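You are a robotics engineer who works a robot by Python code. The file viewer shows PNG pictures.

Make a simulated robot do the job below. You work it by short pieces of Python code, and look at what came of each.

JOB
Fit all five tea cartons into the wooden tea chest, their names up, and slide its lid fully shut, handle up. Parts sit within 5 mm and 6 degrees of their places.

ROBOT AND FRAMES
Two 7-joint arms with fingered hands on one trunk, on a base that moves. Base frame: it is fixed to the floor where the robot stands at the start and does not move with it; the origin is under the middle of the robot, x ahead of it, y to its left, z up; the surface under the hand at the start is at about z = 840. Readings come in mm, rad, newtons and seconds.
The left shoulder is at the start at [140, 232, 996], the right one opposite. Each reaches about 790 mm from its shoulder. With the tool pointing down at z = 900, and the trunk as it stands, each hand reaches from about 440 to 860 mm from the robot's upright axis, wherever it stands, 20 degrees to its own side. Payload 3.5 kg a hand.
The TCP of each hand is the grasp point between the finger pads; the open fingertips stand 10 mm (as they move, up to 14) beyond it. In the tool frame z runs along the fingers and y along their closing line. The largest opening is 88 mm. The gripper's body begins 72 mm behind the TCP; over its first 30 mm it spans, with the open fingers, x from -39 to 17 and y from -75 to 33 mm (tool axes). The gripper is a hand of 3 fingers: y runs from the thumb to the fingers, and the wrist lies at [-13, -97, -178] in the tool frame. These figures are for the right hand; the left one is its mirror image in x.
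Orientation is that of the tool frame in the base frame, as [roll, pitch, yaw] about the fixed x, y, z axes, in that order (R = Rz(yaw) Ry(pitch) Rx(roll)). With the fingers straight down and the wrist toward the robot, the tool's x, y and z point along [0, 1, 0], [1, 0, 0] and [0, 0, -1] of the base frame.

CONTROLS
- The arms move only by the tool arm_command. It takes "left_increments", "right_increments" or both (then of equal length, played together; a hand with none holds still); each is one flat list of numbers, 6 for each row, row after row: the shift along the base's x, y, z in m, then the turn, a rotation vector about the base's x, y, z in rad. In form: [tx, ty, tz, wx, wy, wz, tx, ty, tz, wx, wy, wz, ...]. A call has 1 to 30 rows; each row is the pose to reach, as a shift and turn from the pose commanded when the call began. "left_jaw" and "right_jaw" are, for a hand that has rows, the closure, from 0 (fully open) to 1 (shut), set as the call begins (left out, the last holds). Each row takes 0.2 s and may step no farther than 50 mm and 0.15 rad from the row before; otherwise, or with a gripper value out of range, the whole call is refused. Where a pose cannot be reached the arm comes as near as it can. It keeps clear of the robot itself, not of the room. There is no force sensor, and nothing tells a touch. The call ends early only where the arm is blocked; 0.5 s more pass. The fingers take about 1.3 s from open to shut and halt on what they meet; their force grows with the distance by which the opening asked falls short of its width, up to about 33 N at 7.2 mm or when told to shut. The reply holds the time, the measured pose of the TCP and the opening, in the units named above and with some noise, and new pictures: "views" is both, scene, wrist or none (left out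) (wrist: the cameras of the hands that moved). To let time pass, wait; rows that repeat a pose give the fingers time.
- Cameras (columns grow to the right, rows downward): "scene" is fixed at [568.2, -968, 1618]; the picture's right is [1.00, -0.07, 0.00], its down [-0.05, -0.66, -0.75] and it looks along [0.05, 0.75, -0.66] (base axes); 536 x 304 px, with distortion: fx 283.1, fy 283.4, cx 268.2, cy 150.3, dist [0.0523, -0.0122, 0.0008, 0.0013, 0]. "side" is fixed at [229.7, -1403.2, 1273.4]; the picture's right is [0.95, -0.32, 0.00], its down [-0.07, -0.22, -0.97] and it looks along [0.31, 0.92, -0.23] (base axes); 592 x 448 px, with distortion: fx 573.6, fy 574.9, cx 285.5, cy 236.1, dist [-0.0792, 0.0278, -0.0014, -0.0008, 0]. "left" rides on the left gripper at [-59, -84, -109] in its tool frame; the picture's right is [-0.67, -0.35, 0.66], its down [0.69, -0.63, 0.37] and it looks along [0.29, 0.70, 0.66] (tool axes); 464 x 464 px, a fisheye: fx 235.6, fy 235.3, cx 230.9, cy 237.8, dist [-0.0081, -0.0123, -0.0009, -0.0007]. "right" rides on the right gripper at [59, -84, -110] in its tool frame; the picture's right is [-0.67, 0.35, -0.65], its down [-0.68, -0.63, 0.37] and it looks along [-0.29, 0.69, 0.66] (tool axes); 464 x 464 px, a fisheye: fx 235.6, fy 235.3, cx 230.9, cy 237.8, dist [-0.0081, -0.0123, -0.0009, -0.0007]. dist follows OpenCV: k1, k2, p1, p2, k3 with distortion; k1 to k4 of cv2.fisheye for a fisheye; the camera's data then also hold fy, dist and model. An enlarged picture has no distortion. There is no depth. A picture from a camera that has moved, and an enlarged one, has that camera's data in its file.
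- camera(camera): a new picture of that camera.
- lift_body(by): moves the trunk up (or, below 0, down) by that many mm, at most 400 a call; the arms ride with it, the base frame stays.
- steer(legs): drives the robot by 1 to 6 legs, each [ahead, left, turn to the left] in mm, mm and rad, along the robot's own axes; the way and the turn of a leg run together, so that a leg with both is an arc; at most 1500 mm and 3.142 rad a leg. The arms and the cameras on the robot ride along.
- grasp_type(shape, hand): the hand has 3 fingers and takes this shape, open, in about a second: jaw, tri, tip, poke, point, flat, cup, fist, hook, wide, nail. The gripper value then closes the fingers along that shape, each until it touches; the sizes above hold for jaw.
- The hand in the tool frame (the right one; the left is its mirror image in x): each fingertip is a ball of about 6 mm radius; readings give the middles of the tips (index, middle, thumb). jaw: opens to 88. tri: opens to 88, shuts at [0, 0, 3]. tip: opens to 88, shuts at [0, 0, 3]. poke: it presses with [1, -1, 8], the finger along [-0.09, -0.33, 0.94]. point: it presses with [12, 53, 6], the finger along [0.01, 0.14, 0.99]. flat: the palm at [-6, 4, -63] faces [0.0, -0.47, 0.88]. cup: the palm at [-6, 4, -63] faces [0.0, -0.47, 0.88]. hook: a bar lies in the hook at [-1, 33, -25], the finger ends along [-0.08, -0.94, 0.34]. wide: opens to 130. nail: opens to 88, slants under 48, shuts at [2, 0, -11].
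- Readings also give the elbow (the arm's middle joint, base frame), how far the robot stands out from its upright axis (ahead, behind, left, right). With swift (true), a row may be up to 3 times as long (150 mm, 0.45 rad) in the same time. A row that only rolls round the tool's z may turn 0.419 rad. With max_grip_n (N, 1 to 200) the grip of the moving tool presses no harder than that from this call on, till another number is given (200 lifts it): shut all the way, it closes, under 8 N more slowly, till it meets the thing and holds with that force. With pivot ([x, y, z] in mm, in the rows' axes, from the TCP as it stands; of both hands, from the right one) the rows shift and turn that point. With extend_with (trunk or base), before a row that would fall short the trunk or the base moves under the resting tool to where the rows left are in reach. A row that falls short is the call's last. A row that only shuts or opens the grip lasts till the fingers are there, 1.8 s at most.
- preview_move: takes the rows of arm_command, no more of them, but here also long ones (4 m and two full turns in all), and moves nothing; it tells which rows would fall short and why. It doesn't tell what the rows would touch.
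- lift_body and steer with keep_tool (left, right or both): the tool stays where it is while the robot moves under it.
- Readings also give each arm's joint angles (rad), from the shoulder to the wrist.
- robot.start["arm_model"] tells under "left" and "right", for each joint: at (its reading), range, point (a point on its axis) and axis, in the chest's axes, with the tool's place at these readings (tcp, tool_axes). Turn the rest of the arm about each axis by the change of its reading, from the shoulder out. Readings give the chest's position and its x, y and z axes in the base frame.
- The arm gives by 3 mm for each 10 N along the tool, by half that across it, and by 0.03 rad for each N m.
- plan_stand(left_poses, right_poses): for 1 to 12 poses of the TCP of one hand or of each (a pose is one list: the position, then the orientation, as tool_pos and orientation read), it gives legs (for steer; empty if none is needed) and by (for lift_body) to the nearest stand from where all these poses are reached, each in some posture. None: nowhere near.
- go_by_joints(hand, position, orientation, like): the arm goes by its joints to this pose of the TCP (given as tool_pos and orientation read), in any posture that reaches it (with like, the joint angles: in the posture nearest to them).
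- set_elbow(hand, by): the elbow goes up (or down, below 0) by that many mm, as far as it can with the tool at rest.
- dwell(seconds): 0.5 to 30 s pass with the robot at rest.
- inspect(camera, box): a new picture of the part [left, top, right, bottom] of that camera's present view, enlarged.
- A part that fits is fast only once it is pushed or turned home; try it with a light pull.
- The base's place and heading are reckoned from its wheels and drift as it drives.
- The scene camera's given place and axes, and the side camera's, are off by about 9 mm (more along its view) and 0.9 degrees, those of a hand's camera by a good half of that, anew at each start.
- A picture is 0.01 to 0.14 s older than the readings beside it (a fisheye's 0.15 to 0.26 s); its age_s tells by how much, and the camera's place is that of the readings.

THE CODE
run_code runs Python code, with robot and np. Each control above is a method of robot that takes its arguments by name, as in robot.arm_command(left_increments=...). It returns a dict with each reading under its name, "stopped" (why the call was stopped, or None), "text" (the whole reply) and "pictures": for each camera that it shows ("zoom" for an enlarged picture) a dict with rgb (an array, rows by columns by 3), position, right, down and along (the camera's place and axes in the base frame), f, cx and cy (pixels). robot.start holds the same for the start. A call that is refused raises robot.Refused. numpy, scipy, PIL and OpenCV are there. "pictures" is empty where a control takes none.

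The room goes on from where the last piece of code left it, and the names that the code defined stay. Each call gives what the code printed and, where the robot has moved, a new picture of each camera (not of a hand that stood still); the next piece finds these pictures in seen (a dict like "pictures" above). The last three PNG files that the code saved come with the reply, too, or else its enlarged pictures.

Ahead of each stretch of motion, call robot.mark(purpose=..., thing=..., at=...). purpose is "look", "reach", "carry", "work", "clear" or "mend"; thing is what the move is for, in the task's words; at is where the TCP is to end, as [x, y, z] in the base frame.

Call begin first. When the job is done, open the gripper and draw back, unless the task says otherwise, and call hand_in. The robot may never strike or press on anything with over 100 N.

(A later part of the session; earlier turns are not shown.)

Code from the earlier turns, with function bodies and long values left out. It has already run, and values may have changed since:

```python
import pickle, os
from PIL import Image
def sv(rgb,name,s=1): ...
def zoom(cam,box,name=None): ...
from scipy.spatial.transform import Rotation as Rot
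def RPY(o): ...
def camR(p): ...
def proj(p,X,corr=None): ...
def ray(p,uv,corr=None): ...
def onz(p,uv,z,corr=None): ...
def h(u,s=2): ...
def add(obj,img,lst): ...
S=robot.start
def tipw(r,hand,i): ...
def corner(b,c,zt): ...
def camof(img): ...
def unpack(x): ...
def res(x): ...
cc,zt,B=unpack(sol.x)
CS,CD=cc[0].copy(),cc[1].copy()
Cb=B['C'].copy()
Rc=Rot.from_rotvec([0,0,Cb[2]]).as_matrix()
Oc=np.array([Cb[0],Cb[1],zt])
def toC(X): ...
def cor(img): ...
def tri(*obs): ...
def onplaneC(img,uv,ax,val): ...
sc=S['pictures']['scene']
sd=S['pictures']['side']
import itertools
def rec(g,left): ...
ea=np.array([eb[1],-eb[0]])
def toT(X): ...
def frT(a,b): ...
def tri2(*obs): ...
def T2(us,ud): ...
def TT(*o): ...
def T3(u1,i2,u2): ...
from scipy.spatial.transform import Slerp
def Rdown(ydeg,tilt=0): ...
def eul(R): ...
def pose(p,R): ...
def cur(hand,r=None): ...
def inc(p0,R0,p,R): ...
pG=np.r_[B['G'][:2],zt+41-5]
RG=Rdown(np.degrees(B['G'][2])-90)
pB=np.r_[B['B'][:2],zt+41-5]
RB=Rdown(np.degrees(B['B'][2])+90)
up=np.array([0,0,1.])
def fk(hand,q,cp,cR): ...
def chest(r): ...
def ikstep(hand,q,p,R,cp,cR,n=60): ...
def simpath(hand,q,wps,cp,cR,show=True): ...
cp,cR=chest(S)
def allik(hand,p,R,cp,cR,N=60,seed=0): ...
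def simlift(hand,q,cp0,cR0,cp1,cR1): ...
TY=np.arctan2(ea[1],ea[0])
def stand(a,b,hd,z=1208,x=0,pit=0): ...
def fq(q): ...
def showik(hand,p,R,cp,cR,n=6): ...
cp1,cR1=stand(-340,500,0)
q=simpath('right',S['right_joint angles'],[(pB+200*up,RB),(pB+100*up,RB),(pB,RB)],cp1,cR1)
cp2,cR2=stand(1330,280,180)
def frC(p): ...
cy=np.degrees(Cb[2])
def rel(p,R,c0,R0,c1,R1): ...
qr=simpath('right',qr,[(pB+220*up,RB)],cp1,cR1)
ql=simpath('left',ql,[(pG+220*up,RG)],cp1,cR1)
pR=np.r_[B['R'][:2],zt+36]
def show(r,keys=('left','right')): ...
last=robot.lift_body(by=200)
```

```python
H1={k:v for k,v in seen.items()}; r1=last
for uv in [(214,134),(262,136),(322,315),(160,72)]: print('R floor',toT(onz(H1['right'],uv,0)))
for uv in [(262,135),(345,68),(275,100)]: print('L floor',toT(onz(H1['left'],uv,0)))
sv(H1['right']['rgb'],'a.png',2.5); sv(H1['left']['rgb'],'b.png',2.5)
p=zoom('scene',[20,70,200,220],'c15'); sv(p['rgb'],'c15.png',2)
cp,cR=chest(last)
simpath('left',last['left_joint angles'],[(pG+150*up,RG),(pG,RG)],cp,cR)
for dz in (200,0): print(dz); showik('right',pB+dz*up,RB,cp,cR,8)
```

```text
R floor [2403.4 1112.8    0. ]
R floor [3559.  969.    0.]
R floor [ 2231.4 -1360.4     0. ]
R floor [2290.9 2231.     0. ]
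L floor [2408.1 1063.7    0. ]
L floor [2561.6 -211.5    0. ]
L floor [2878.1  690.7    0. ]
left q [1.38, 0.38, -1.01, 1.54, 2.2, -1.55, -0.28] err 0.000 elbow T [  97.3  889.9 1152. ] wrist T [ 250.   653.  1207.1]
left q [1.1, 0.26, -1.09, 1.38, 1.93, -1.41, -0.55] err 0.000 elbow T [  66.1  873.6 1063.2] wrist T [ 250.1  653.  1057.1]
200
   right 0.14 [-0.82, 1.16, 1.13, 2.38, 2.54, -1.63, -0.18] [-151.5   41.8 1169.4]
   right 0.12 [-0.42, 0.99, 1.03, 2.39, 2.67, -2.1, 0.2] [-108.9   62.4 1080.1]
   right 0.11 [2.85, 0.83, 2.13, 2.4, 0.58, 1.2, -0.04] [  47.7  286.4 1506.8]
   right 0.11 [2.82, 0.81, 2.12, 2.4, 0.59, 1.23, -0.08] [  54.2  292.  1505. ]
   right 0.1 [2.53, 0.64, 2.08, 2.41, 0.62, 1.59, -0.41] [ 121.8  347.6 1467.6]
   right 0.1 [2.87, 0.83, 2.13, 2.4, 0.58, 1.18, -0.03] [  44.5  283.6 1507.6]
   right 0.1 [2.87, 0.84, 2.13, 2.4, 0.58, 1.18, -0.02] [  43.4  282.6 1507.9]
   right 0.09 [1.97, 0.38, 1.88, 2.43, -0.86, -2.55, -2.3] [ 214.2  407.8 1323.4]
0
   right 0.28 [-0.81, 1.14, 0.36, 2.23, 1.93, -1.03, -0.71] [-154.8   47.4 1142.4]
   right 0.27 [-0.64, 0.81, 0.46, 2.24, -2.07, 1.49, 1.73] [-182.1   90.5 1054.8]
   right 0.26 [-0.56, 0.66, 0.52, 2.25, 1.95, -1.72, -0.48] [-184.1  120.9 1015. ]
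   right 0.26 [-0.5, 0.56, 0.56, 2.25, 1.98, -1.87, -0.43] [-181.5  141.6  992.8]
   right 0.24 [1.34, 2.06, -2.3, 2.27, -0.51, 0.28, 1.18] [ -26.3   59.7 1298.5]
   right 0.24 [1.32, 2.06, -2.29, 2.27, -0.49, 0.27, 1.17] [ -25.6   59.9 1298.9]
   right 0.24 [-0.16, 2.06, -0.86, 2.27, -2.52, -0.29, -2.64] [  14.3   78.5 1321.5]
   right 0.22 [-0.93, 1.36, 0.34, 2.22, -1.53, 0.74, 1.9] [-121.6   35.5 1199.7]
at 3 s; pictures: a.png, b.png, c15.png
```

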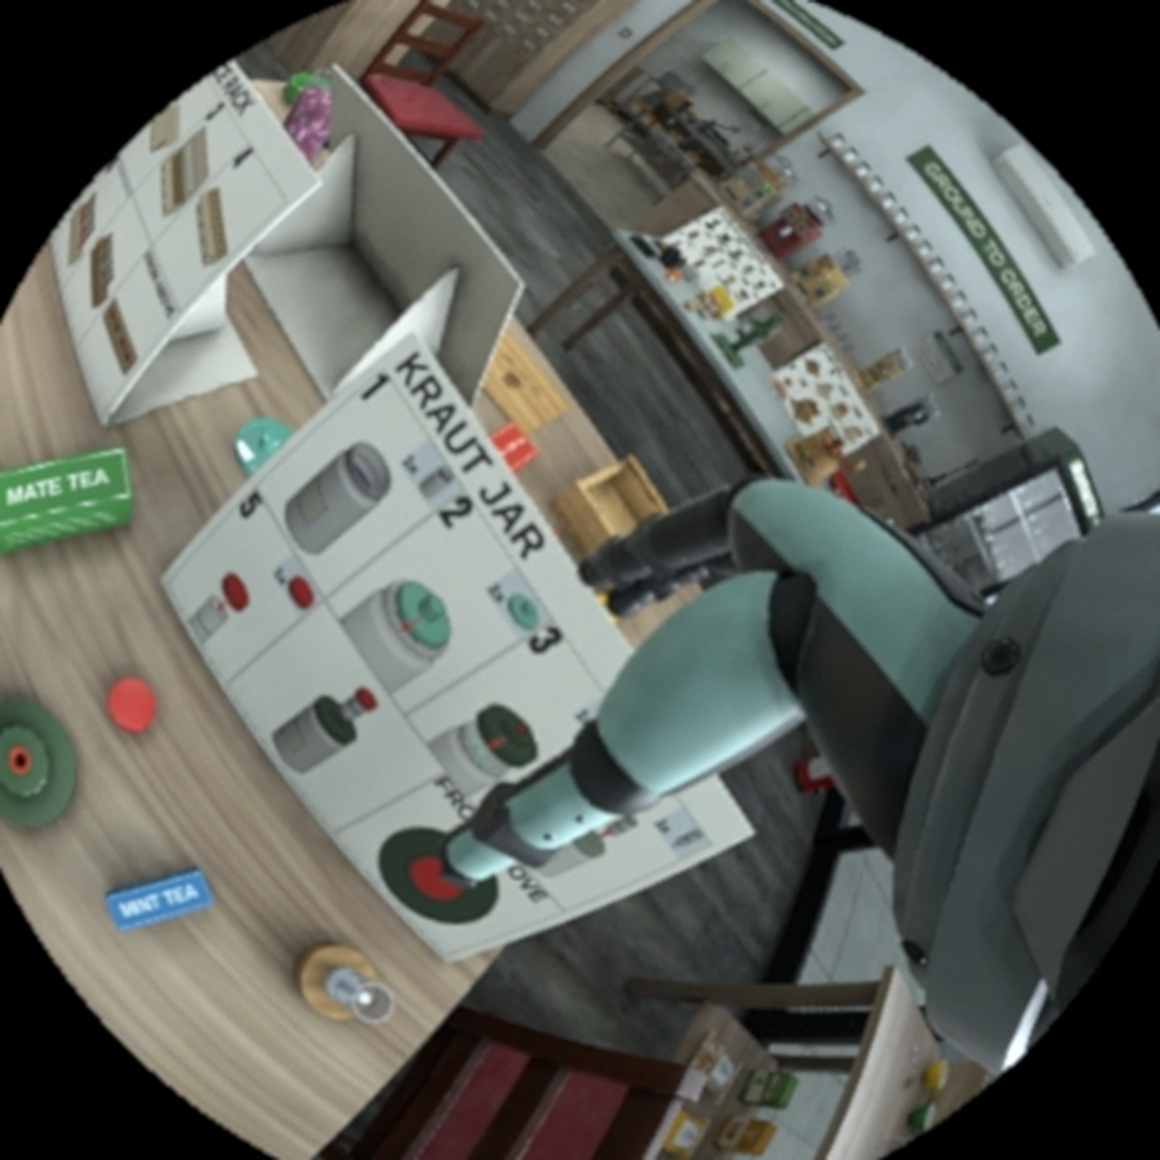

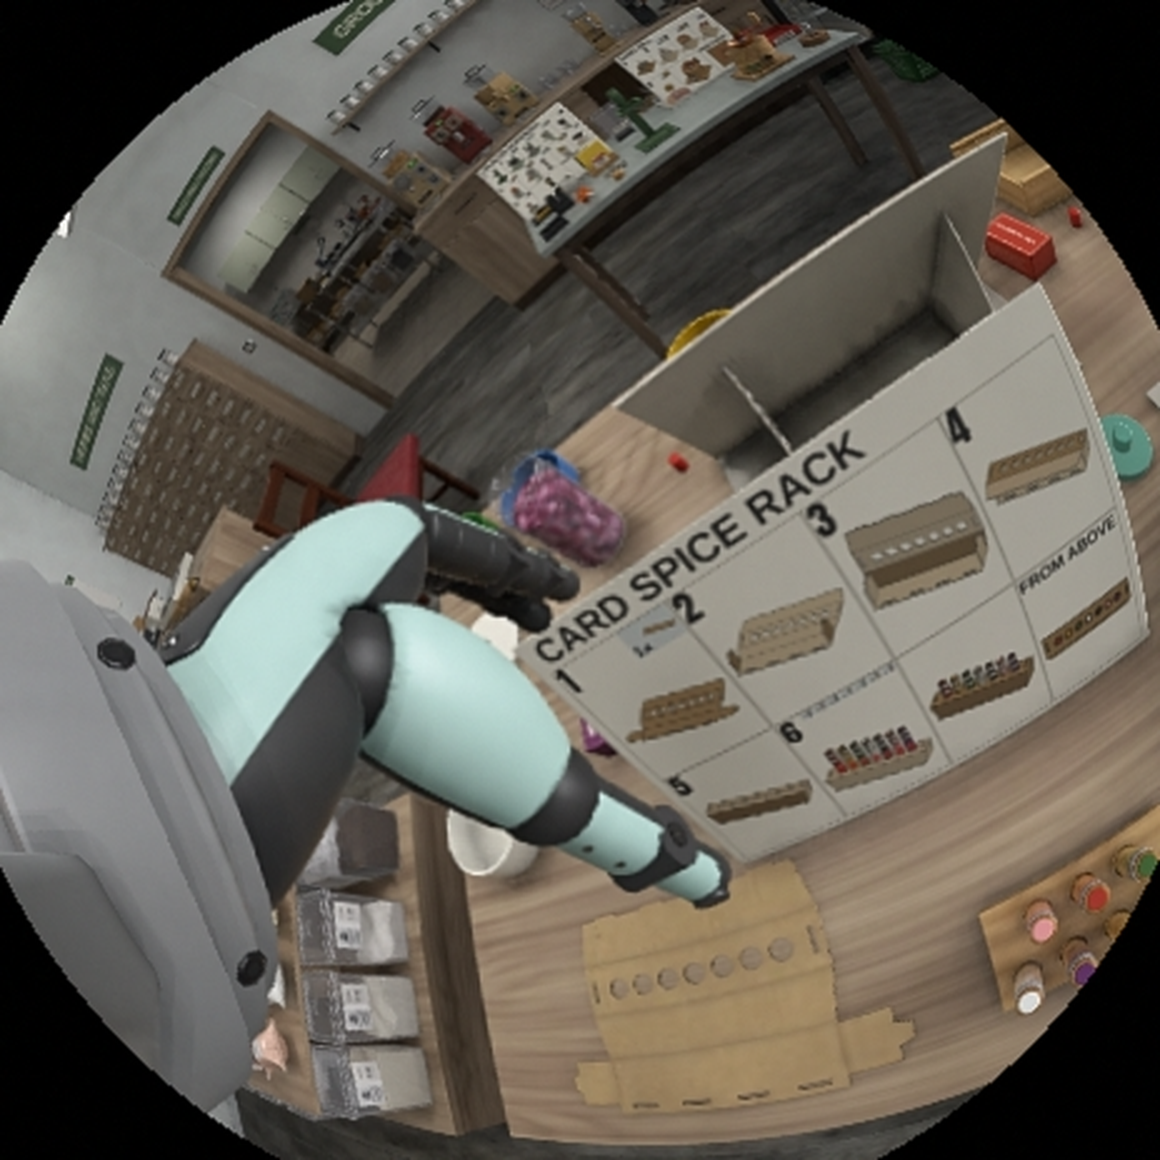

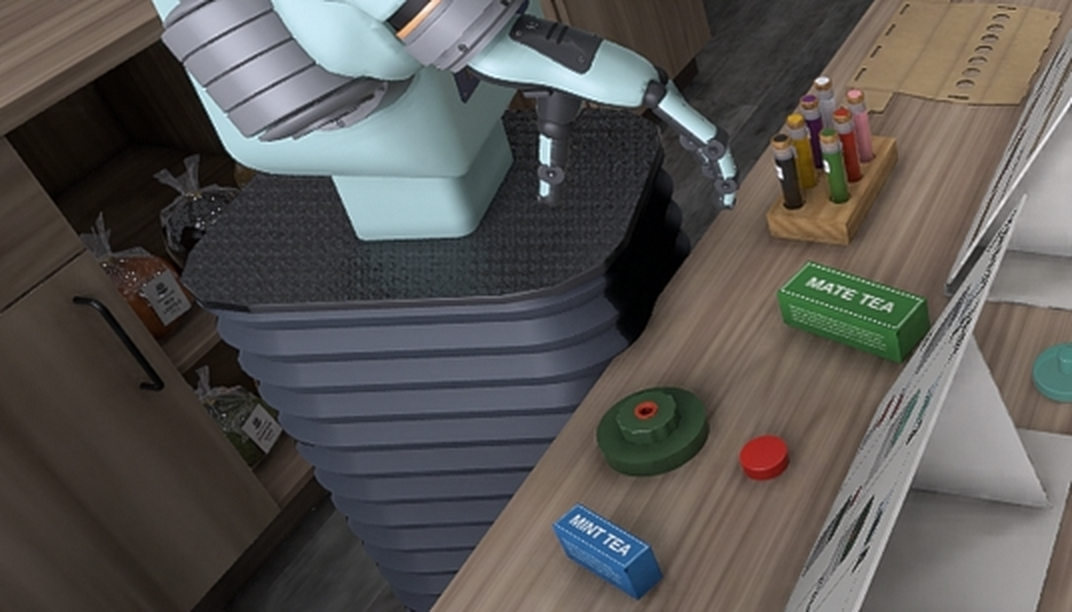

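```python
def legto(st,goal):
    d=np.array(goal[:2])-np.array(st[:2]); c,s=np.cos(st[2]),np.sin(st[2]); d=np.array([c*d[0]+s*d[1],-s*d[0]+c*d[1]])
    t=(goal[2]-st[2]+np.pi)%(2*np.pi)-np.pi
    if abs(t)>1e-6:
        M=np.array([[np.sin(t),-(1-np.cos(t))],[1-np.cos(t),np.sin(t)]])/t; d=np.linalg.solve(M,d)
    return [float(d[0]),float(d[1]),float(t)]
def gT(a,b,hd): return np.r_[frT(a,b),TY+np.radians(hd)]
cp1,cR1=stand(-305,500,0,1206,0,4.7)
simpath('left',last['left_joint angles'],[(pG+150*up,RG),(pG,RG)],cp1,cR1)
for dz in (200,0): print(dz); showik('right',pB+dz*up,RB,cp1,cR1,8)
leg=legto(last['robot x, y, heading'],gT(-305,500,0)); print(leg)
last=robot.steer(legs=[leg]); show(last); print(gT(-305,500,0))
```

```text
left q [1.3, 0.66, -0.9, 1.27, 2.36, -1.69, -0.51] err 0.000 elbow T [  31.5  834.  1162.3] wrist T [ 250.   653.  1207.1]
left q [1.08, 0.51, -0.91, 1.09, 2.13, -1.52, -0.8] err 0.000 elbow T [  12.1  811.8 1083.8] wrist T [ 250.   653.  1057.1]
200
   right 0.55 [0.66, 0.89, 0.01, 1.96, 2.31, -2.17, 0.34] [ -92.2   46.1 1070.8]
   right 0.55 [0.7, 1.19, -0.23, 1.97, -1.93, 1.73, 2.17] [-114.7    2.8 1136.6]
   right 0.54 [0.81, 1.38, -0.48, 1.97, 2.3, -1.45, -0.08] [-127.   -12.6 1192.2]
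   right 0.54 [0.85, 1.42, -0.54, 1.98, -1.62, 1.4, 2.23] [-129.   -14.  1203.7]
   right 0.54 [0.87, 1.43, -0.57, 1.98, -1.6, 1.38, 2.23] [-129.7  -14.4 1207.7]
   right 0.52 [1.93, 1.6, -1.91, 2.0, -1.06, 0.9, 2.09] [-137.2    5.4 1329.4]
   right 0.5 [1.01, 1.51, -0.78, 1.98, 2.36, -1.26, -0.22] [-133.6  -15.  1236.6]
   right 0.47 [0.66, 0.77, 0.1, 1.96, 2.37, -2.39, 0.48] [ -81.5   71.2 1048.7]
0
   right 0.69 [0.31, 0.41, 0.13, 1.83, 1.76, -2.16, -0.18] [-164.8  144.2  941.9]
   right 0.68 [0.33, 0.84, -0.24, 1.83, 1.8, -1.57, -0.3] [-165.    47.6 1011.4]
   right 0.67 [0.58, 1.21, -0.76, 1.85, 1.91, -1.03, -0.45] [-137.3   -1.2 1113.3]
   right 0.66 [0.75, 1.3, -1.02, 1.85, -1.62, 0.85, 2.17] [-123.    -4.8 1149.6]
   right 0.66 [0.83, 1.32, -1.13, 1.86, -1.55, 0.79, 2.18] [-117.1   -4.5 1163.2]
   right 0.66 [0.86, 1.33, -1.16, 1.86, -1.53, 0.77, 2.18] [-115.4   -4.3 1166.9]
   right 0.17 [1.72, -0.23, 2.34, 1.85, 1.41, 2.11, -0.22] [  19.4  400.3 1181.3]
   right 0.15 [1.69, -0.25, 2.3, 1.85, 1.41, 2.16, -0.23] [  16.4  403.3 1173.1]
[-132.545756958198, -43.740343000768235, -0.2544163805842281]
t 4.9 stopped None base [-134.4, -26.2, -0.258] chest [-140.4, -25.3, 1207.4] [0.964, -0.252, -0.08] out [585.0, 242.0, 496.0, 471.0] [-283.0, 171.0]
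  left [418.8, 36.3, 1243.5] [3.14, 0.003, 1.318] w 87.6 q [1.81, 1.23, -1.15, 1.77, 2.0, -1.78, 1.52] elbowT [ -44.2  934.3 1336.4]
  right [82.1, -501.1, 1226.2] [-3.141, 0.002, 1.314] w 87.5 q [2.08, 0.08, 1.47, 2.23, 0.61, 2.55, 0.31] elbowT [  20.9  351.5 1339.7]
[-139.   -28.6   -0.3]
at 5 s; pictures: scene, right, left, side
```

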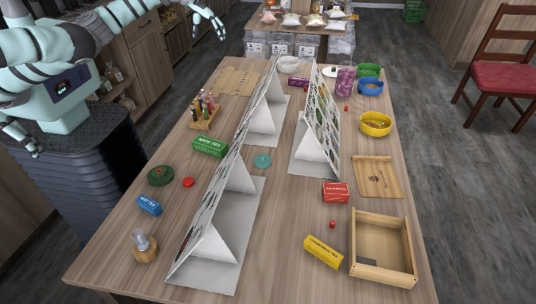

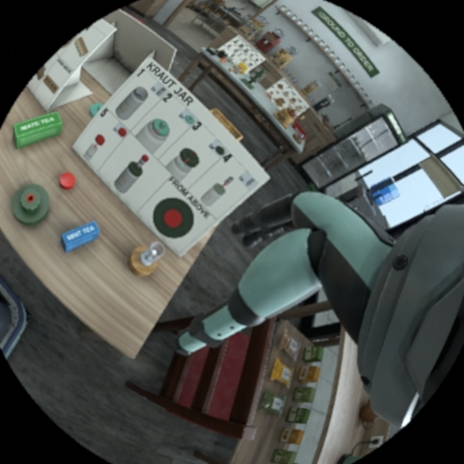

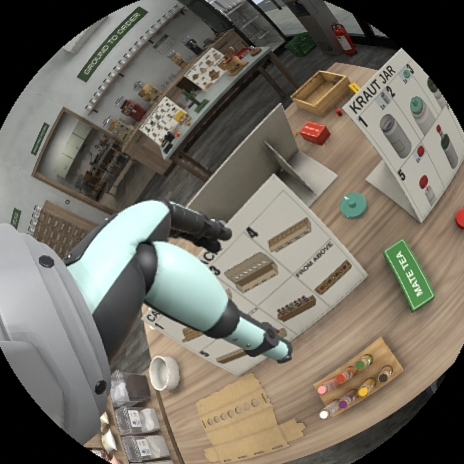

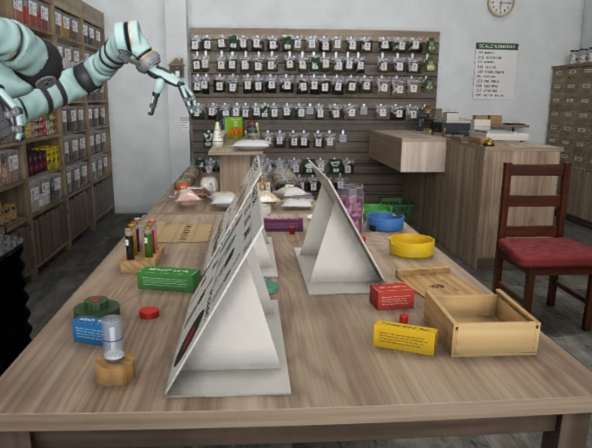

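```python
H2=dict(seen); r2=last
cp,cR=chest(last); q0=np.array(last['right_joint angles'])
for like in ([0.9,1.4,-0.6,1.98,2.3,-1.4,-0.1],[0.85,1.42,-0.54,1.98,-1.62,1.4,2.23]):
    q1,e=ikstep('right',like,pB+200*up,RB,cp,cR); print(fq(q1),e)
    for s in np.linspace(0,1,9):
        t,R,pts,_=fk('right',q0+(q1-q0)*s,cp,cR); print('  tcp',toT(t),'wrist',toT(pts[5]),'elbow',toT(pts[3]),'z',R[:,2].round(1))
```

```text
[0.87, 1.43, -0.57, 1.96, 2.32, -1.38, -0.14] 4.030551887149265e-06
  tcp [  23.7   98.  1227.3] wrist [ -73.8   85.5 1404.8] elbow [  17.4  350.7 1342.3] z [ 0. -0. -1.]
  tcp [ -77.   -18.9 1258.7] wrist [-109.8   73.8 1436.2] elbow [  35.9  292.8 1320.6] z [-0.4 -0.4 -0.8]
  tcp [-195.9  -76.4 1366.8] wrist [-130.9   86.4 1469.1] elbow [  41.9  235.5 1294.5] z [-0.9 -0.4 -0.2]
  tcp [-267.9  -25.6 1525.9] wrist [-127.2  117.5 1495.6] elbow [  35.5  180.7 1267.4] z [-0.9 -0.1  0.4]
  tcp [-229.6  122.2 1653.4] wrist [ -95.3  156.2 1505. ] elbow [  17.7  130.  1242.2] z [-0.4  0.4  0.8]
  tcp [ -84.8  289.3 1658.4] wrist [ -40.9  189.4 1487.3] elbow [ -10.    84.5 1221.6] z [0.3 0.8 0.6]
  tcp [  81.2  383.2 1513.5] wrist [  22.4  204.6 1436.9] elbow [ -45.8   45.1 1207.9] z [ 0.7  0.7 -0.1]
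  tcp [ 163.9  360.7 1283.5] wrist [  75.1  193.4 1356.4] elbow [ -87.4   12.8 1203.1] z [ 0.5  0.4 -0.7]
  tcp [ 119.7  248.8 1079.3] wrist [  98.2  153.5 1257.1] elbow [-131.9  -11.6 1208.6] z [ 0. -0. -1.]
[0.85, 1.42, -0.55, 1.96, -1.62, 1.4, 2.22] 1.0098033037618918e-06
  tcp [  23.7   98.  1227.3] wrist [ -73.8   85.5 1404.8] elbow [  17.4  350.7 1342.3] z [ 0. -0. -1.]
  tcp [ -87.5   56.9 1234.1] wrist [-108.9   73.5 1435.2] elbow [  36.1  293.  1319.8] z [-0.3  0.2 -0.9]
  tcp [-190.4   71.4 1274.3] wrist [-129.2   85.3 1467.3] elbow [  42.3  235.9 1292.9] z [-0.5  0.4 -0.8]
  tcp [-247.4  138.  1332.9] wrist [-125.3  115.2 1493.4] elbow [  36.   181.3 1265. ] z [-0.4  0.7 -0.6]
  tcp [-234.6  233.2 1380.7] wrist [ -93.8  152.9 1502.8] elbow [  18.2  130.6 1239.2] z [-0.1  0.8 -0.6]
  tcp [-154.3  320.5 1385.7] wrist [ -40.   185.7 1485.5] elbow [  -9.5   85.1 1218.1] z [ 0.1  0.8 -0.6]
  tcp [ -37.7  363.4 1329.3] wrist [  22.4  201.4 1435.8] elbow [ -45.4   45.7 1204.1] z [ 0.2  0.6 -0.8]
  tcp [  68.1  339.5 1217.3] wrist [  74.8  191.5 1356. ] elbow [ -86.9   13.3 1199. ] z [ 0.2  0.3 -0.9]
  tcp [ 119.7  248.8 1079.3] wrist [  98.1  153.5 1257.2] elbow [-131.2  -11.2 1204.2] z [ 0. -0. -1.]
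at 5 s; pictures: none, as the robot has not moved
```

```python
robot.mark(purpose='reach',thing='mint tea carton',at=[float(v) for v in pB])
try:
    last=robot.go_by_joints(hand='right',position=[float(v) for v in pB+170*up],orientation=[float(v) for v in eul(RB)],like=[0.85,1.4,-0.6,1.95,2.28,-1.35,-0.17]); show(last)
except robot.Refused as e: print('refused',e)
```

```text
t 11.4 stopped None base [-134.1, -26.1, -0.258] chest [-138.7, -25.6, 1204.3] [0.964, -0.252, -0.084] out [587.0, 242.0, 495.0, 585.0] [-283.0, 171.0]
  left [419.3, 35.3, 1243.7] [3.142, 0.003, 1.318] w 87.6 q [1.82, 1.23, -1.15, 1.77, 2.0, -1.79, 1.52] elbowT [ -47.5  934.7 1336.2]
  right [208.4, -378.3, 1049.1] [-3.139, -0.001, 2.535] w 88.2 q [0.82, 1.45, -0.61, 2.0, 2.27, -1.29, -0.19] elbowT [-134.5  -11.8 1202.1]
at 11 s; pictures: scene, right, side
```

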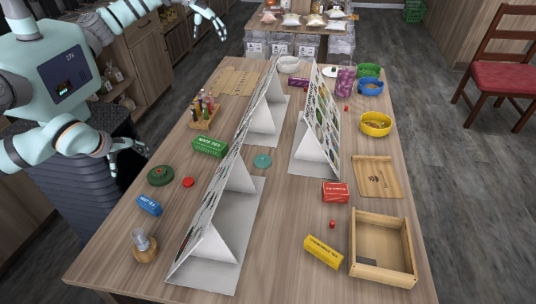

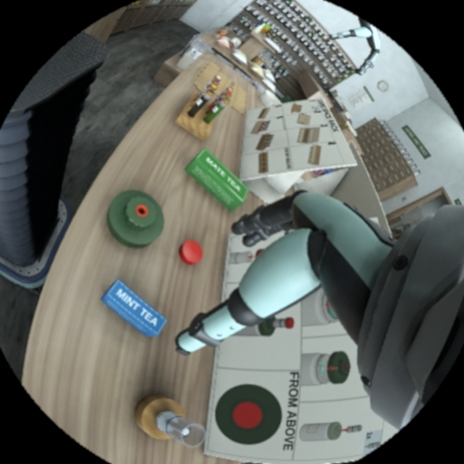

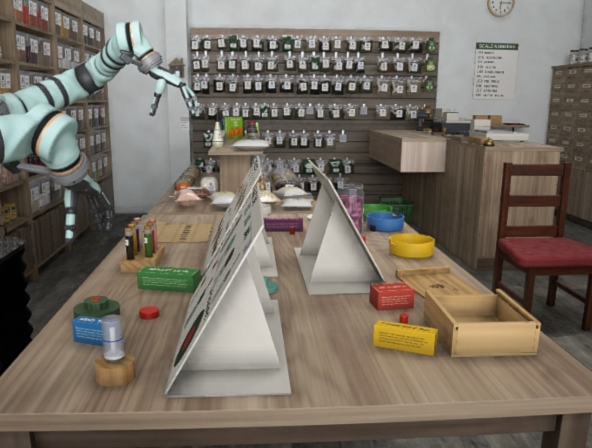

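```python
CMD={'left':cur('left'),'right':(pB+170*up,RB)}
def path(p0,R0,wps,step=40,rstep=0.135,blend=25,n=None):
    P=[np.array(p0,float)]+[np.array(w[0],float) for w in wps]; Rs=[R0]+[w[1] for w in wps]
    cost=[max(np.linalg.norm(P[i+1]-P[i])/(wps[i][2] if len(wps[i])>2 else step),Rot.from_matrix(Rs[i+1]@Rs[i].T).magnitude()/rstep,1e-3) for i in range(len(wps))]
    T=np.r_[0,np.cumsum(cost)]; sl=Slerp(T,Rot.from_matrix(Rs)); P=np.array(P)
    w=1.0 if T[-1]>2 else 0.4
    N=n or int(np.ceil(T[-1]+w)); k=T[-1]/(N-w); out=[]
    for i in range(1,N+1):
        ts=np.clip((i+np.linspace(-w,w,9)*0.999-w/2-w/2*(2*i/N-1)*-1)*k,0,T[-1]) if False else np.clip((i-w/2+np.linspace(-w/2,w/2,9))*k,0,T[-1])
        if i==N: out.append((P[-1],Rs[-1])); break
        out.append((np.array([np.interp(ts,T,P[:,j]).mean() for j in range(3)]),sl(ts).mean().as_matrix()))
    return out
def jaw(w): return float(np.clip(1-w/88,0,1))
def move(left=None,right=None,lw=None,rw=None,views=None,quiet=False,**kw):
    global last
    W={'left':left,'right':right}; hs=[k for k in W if W[k]]
    ps={k:path(*CMD[k],W[k]) for k in hs}; N=max(len(v) for v in ps.values())
    ps={k:path(*CMD[k],W[k],n=N) for k in hs}
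    for i0 in range(0,N,30):
        a={}
        for k in hs: a[k+'_increments']=[float(v) for p,R in ps[k][i0:i0+30] for v in inc(*CMD[k],p,R)]
        if i0==0:
            if lw is not None: a['left_jaw']=jaw(lw)
            if rw is not None: a['right_jaw']=jaw(rw)
        if views: a['views']=views
        last=robot.arm_command(**a,**kw)
        for k in hs: CMD[k]=ps[k][i0:i0+30][-1]
        if last['stopped']:
            print('STOPPED',last['text']); 
            for k in hs: CMD[k]=cur(k)
            return last
    if not quiet:
        show(last,hs)
        for k in hs:
            p,R=cur(k); print('  rows',N,k,'err',p-CMD[k][0],np.degrees(Rot.from_matrix(R@CMD[k][1].T).as_rotvec()).round(2))
    extra=[l for l in last['text'].split('\n') if l.split(':')[0] not in S]
    if extra: print(extra)
    return last
def grip(hand,w,n=None,views=None):
    global last
    a={hand+'_increments':[0.]*6,hand+'_jaw':jaw(w)}
    if n: a['max_grip_n']=n
    if views: a['views']=views
    last=robot.arm_command(**a); print(hand,'width',last[hand+'_grip_width'],last[hand+'_fingertips'],last['stopped']); return last
L=[(pG+130*up,RG),(pG+35*up,RG,30)]; Rr=[(pB+35*up,RB)]
pp=path(*CMD['left'],L); print(len(pp)); 
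prev=CMD['left']
for p,R in pp: print(toT(p),round(np.linalg.norm(p-prev[0]),1),round(Rot.from_matrix(R@prev[1].T).magnitude(),3)); prev=(p,R)
robot.mark(purpose='reach',thing='mate and mint tea cartons',at=[float(v) for v in pG])
move(left=L,right=Rr,lw=76,rw=50)
```

```text
18
[ 218.8  697.7 1235.2] 9.9 0.066
[ 218.5  687.5 1218.2] 19.9 0.132
[ 218.1  677.3 1201.1] 19.9 0.132
[ 217.7  667.1 1184.1] 19.9 0.132
[ 217.3  656.9 1167.1] 19.9 0.132
[ 216.9  646.7 1150.1] 19.9 0.132
[ 216.6  636.4 1133. ] 19.9 0.132
[ 216.2  626.2 1116. ] 19.9 0.132
[ 215.8  616.  1099. ] 19.9 0.132
[ 215.4  605.8 1082. ] 19.9 0.132
[ 215.   595.6 1064.9] 19.9 0.132
[ 214.7  585.4 1047.9] 19.9 0.132
[ 214.3  575.1 1030.9] 19.9 0.132
[ 213.9  565.3 1013.4] 20.1 0.127
[213.8 562.2 987.8] 25.8 0.041
[213.8 562.2 958.4] 29.4 0.0
[213.8 562.2 929. ] 29.4 0.0
[213.8 562.2 914.3] 14.7 0.0
t 15.9 stopped None base [-134.1, -26.1, -0.258] chest [-139.3, -26.9, 1207.1] [0.964, -0.252, -0.083] out [612.0, 242.0, 399.0, 580.0] [-283.0, 171.0]
  left [379.1, -98.7, 914.4] [3.138, 0.002, -0.504] w 74.5 q [1.12, 0.56, -0.9, 1.2, 2.16, -1.56, -0.7] elbowT [  17.2  830.4 1101. ]
  right [207.5, -379.3, 912.8] [-3.139, -0.001, 2.535] w 48.6 q [0.57, 1.25, -0.66, 1.91, 1.95, -1.11, -0.37] elbowT [-142.6   -4.4 1126. ]
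  rows 18 left err [0.4 0.8 0.1] [-0.1  0.2  0.1]
  rows 18 right err [-0.9 -0.4 -1.5] [-0.1  0.1  0.1]
["left joints allow a turn about the tool's z of: [0.873, -2.618]", "right joints allow a turn about the tool's z of: [2.094, -4.014]"]
at 16 s; pictures: scene, right, left, side
```

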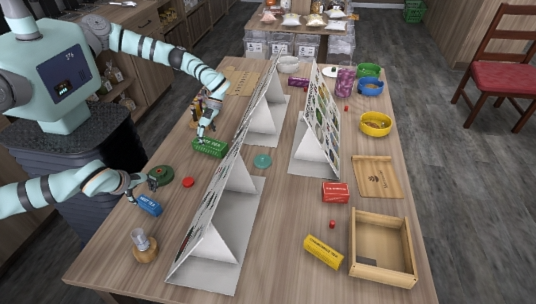

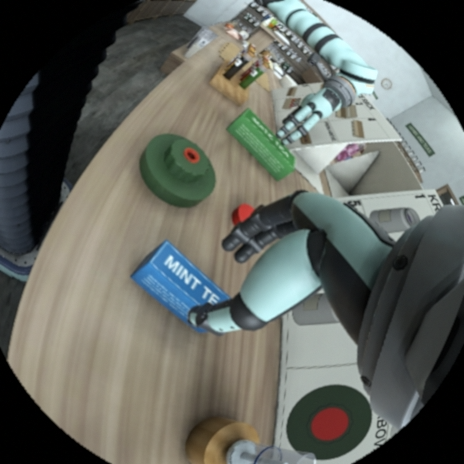

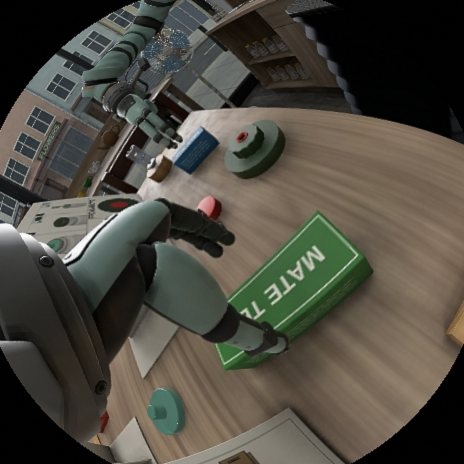

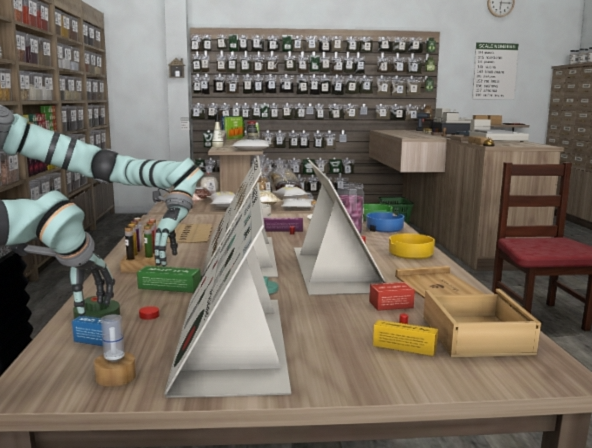

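```python
from PIL import ImageDraw
CAM={'scene':(sc,CS),'side':(sd,CD)}
def zat(cam,X,name,half=None):
    p,c=CAM[cam]; uv=proj(p,X,c)[0]; W,Hh=p['rgb'].shape[1],p['rgb'].shape[0]
    hw=half or (45 if cam=='scene' else 50); hh=hw*Hh/W
    u=np.clip(uv[0],hw,W-hw); v=np.clip(uv[1],hh,Hh-hh)
    return zoom(cam,[int(round(u-hw)),int(round(v-hh)),int(round(u+hw)),int(round(v+hh))],name)
EDG=[(a,b) for a in itertools.product((-1,1),(-1,1),(0,1)) for b in itertools.product((-1,1),(-1,1),(0,1)) if a<b and sum(x!=y for x,y in zip(a,b))==1]
def boxsegs(c,R,d): return [(c+R@(np.array([a[0],a[1],2*a[2]-1])*d/2),c+R@(np.array([b[0],b[1],2*b[2]-1])*d/2)) for a,b in EDG]
def tbox(o): b=B[o]; return np.r_[b[:2],zt+b[5]/2],Rot.from_rotvec([0,0,b[2]]).as_matrix(),b[3:6].copy()
def draw(p,corr,name,segs=(),balls=(),s=2,col=(255,0,255)):
    im=Image.fromarray(p['rgb']).resize((int(p['rgb'].shape[1]*s),int(p['rgb'].shape[0]*s)),Image.LANCZOS); d=ImageDraw.Draw(im)
    f=lambda X:(proj(p,X,corr)+.5)*s-.5
    for a,b in segs:
        q=f(np.linspace(a,b,8)); d.line([tuple(v) for v in q],fill=col,width=1)
    for X in balls:
        u,v=f(X)[0]; r=np.linalg.norm(f(X+6*camR(p)[:,0])[0]-[u,v]); d.ellipse([u-r,v-r,u+r,v+r],outline=(255,255,0))
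    if name: im.save(name+'.png')
    return im
def tips(hand,r=None): return [tipw(r or last,hand,i) for i in range(3)]
def pair(X,name,segs=(),balls=(),s=2,hs=None,hd=None):
    a=draw(zat('scene',X,'c'+name,hs),CS,None,segs,balls,s); b=draw(zat('side',X,'d'+name,hd),CD,None,segs,balls,s)
    os.remove('c'+name+'.png'); os.remove('d'+name+'.png')
    a.save('c'+name+'.png'); b.save('d'+name+'.png')
print(last['left_fingertips'],last['right_fingertips'])
pair(pG+20*up,'G1',boxsegs(*tbox('G')),tips('left'))
```

```text
[[-5.3, 43.9, 3.3], [9.3, 43.8, 3.5], [0.2, -44.2, 2.5]] [[5.5, 31.5, 3.8], [-9.6, 31.6, 3.8], [-0.4, -30.8, 2.0]]
at 16 s; pictures: cG1.png, dG1.png
```

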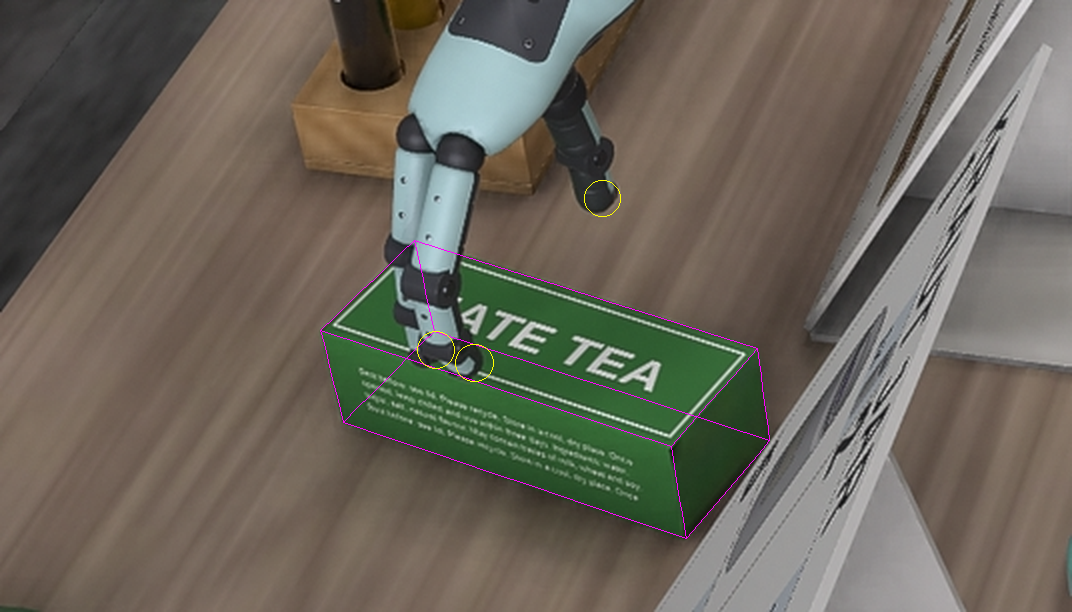

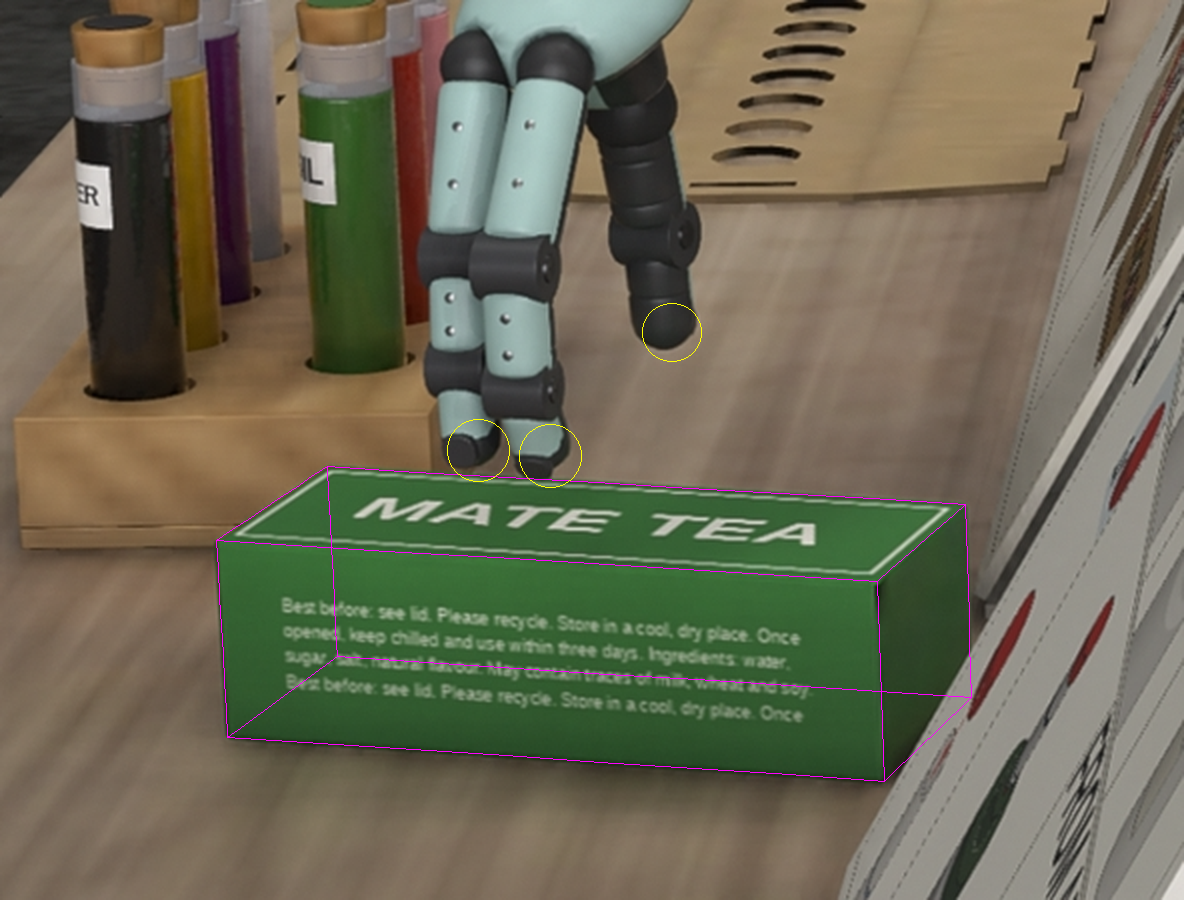

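```python
pair(pB+20*up,'B1',boxsegs(*tbox('B')),tips('right'))
H3=dict(seen); r3=last
```

```text
at 16 s; pictures: cB1.png, dB1.png
```

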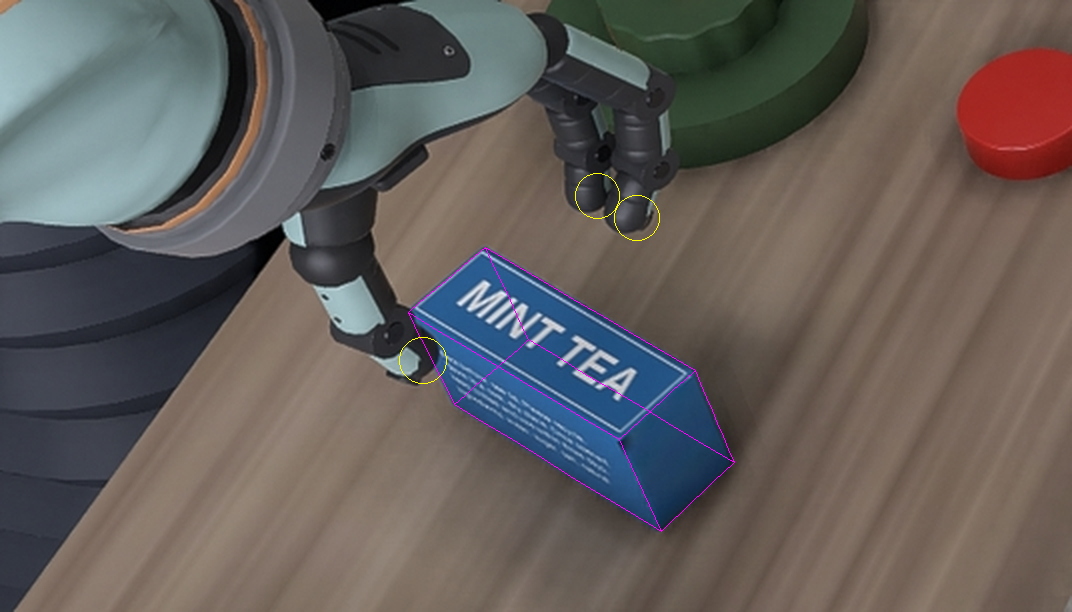

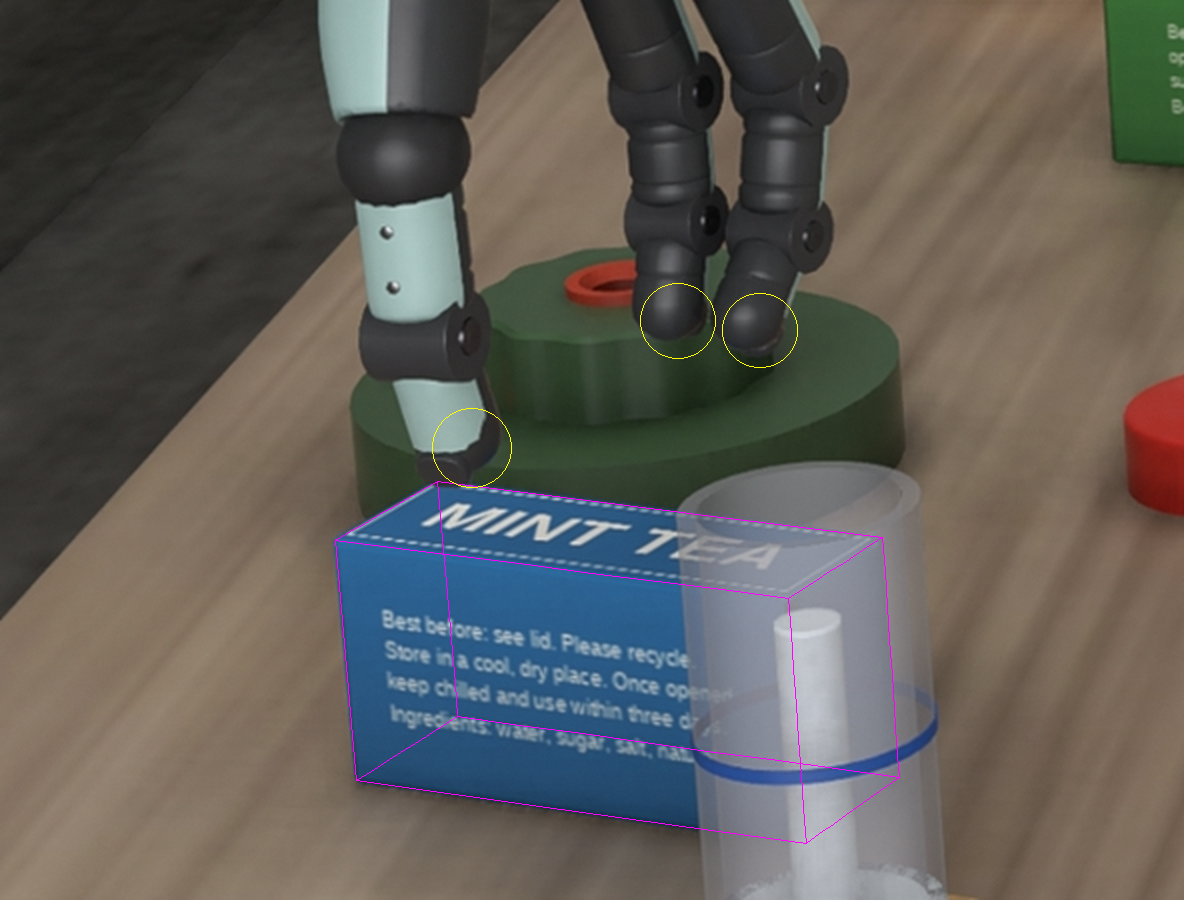

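```python
off=np.array([1.8,0.3,-2.0])
gG=pG+off-3*up; gB=pB+off-3*up
robot.mark(purpose='reach',thing='mate and mint tea cartons',at=[float(v) for v in gG])
move(left=[(gG,RG,20)],right=[(gB,RB,20)])
last=robot.arm_command(left_increments=[0.]*6,right_increments=[0.]*6,left_jaw=1,right_jaw=1,max_grip_n=14); show(last); print(last['left_fingertips'],last['right_fingertips'])
pair(pG,'G2',boxsegs(*tbox('G')),[t-off for t in tips('left')])
draw(zat('scene',pB,'cB2'),CS,'cB2',boxsegs(*tbox('B')),[t-off for t in tips('right')])
```

```text
t 17.2 stopped None base [-134.1, -26.1, -0.258] chest [-139.2, -27.0, 1207.1] [0.964, -0.252, -0.083] out [615.0, 242.0, 388.0, 573.0] [-283.0, 171.0]
  left [380.0, -98.1, 873.3] [3.138, 0.002, -0.504] w 74.5 q [1.07, 0.5, -0.9, 1.1, 2.11, -1.52, -0.8] elbowT [  12.8  814.1 1079.1]
  right [208.6, -380.0, 874.6] [-3.139, -0.001, 2.535] w 48.6 q [0.53, 1.18, -0.69, 1.84, 1.89, -1.07, -0.44] elbowT [-145.5    0.9 1101.4]
  rows 4 left err [-0.5  1.1 -1. ] [-0.1  0.2  0.1]
  rows 4 right err [-1.6 -1.4  0.3] [-0.1  0.1  0.1]
["left joints allow a turn about the tool's z of: [0.698, -3.142]", "right joints allow a turn about the tool's z of: [2.269, -3.84]"]
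t 19.1 stopped None base [-134.1, -26.1, -0.258] chest [-139.2, -27.0, 1207.1] [0.964, -0.252, -0.083] out [615.0, 242.0, 388.0, 573.0] [-283.0, 171.0]
  left [379.9, -98.0, 873.4] [3.138, 0.002, -0.504] w 47.6 q [1.07, 0.5, -0.9, 1.1, 2.11, -1.52, -0.8] elbowT [  12.8  814.1 1079.1]
  right [208.6, -380.1, 874.8] [-3.139, -0.001, 2.535] w 21.0 q [0.53, 1.18, -0.69, 1.84, 1.89, -1.07, -0.44] elbowT [-145.5    0.9 1101.4]
[[-4.8, 31.6, 2.2], [9.9, 31.3, 3.0], [-0.1, -30.8, 3.0]] [[4.9, 14.9, 3.0], [-8.2, 15.9, 2.8], [0.8, -18.3, 2.9]]
at 19 s; pictures: scene, right, left, side, cG2.png, dG2.png, cB2.png
```

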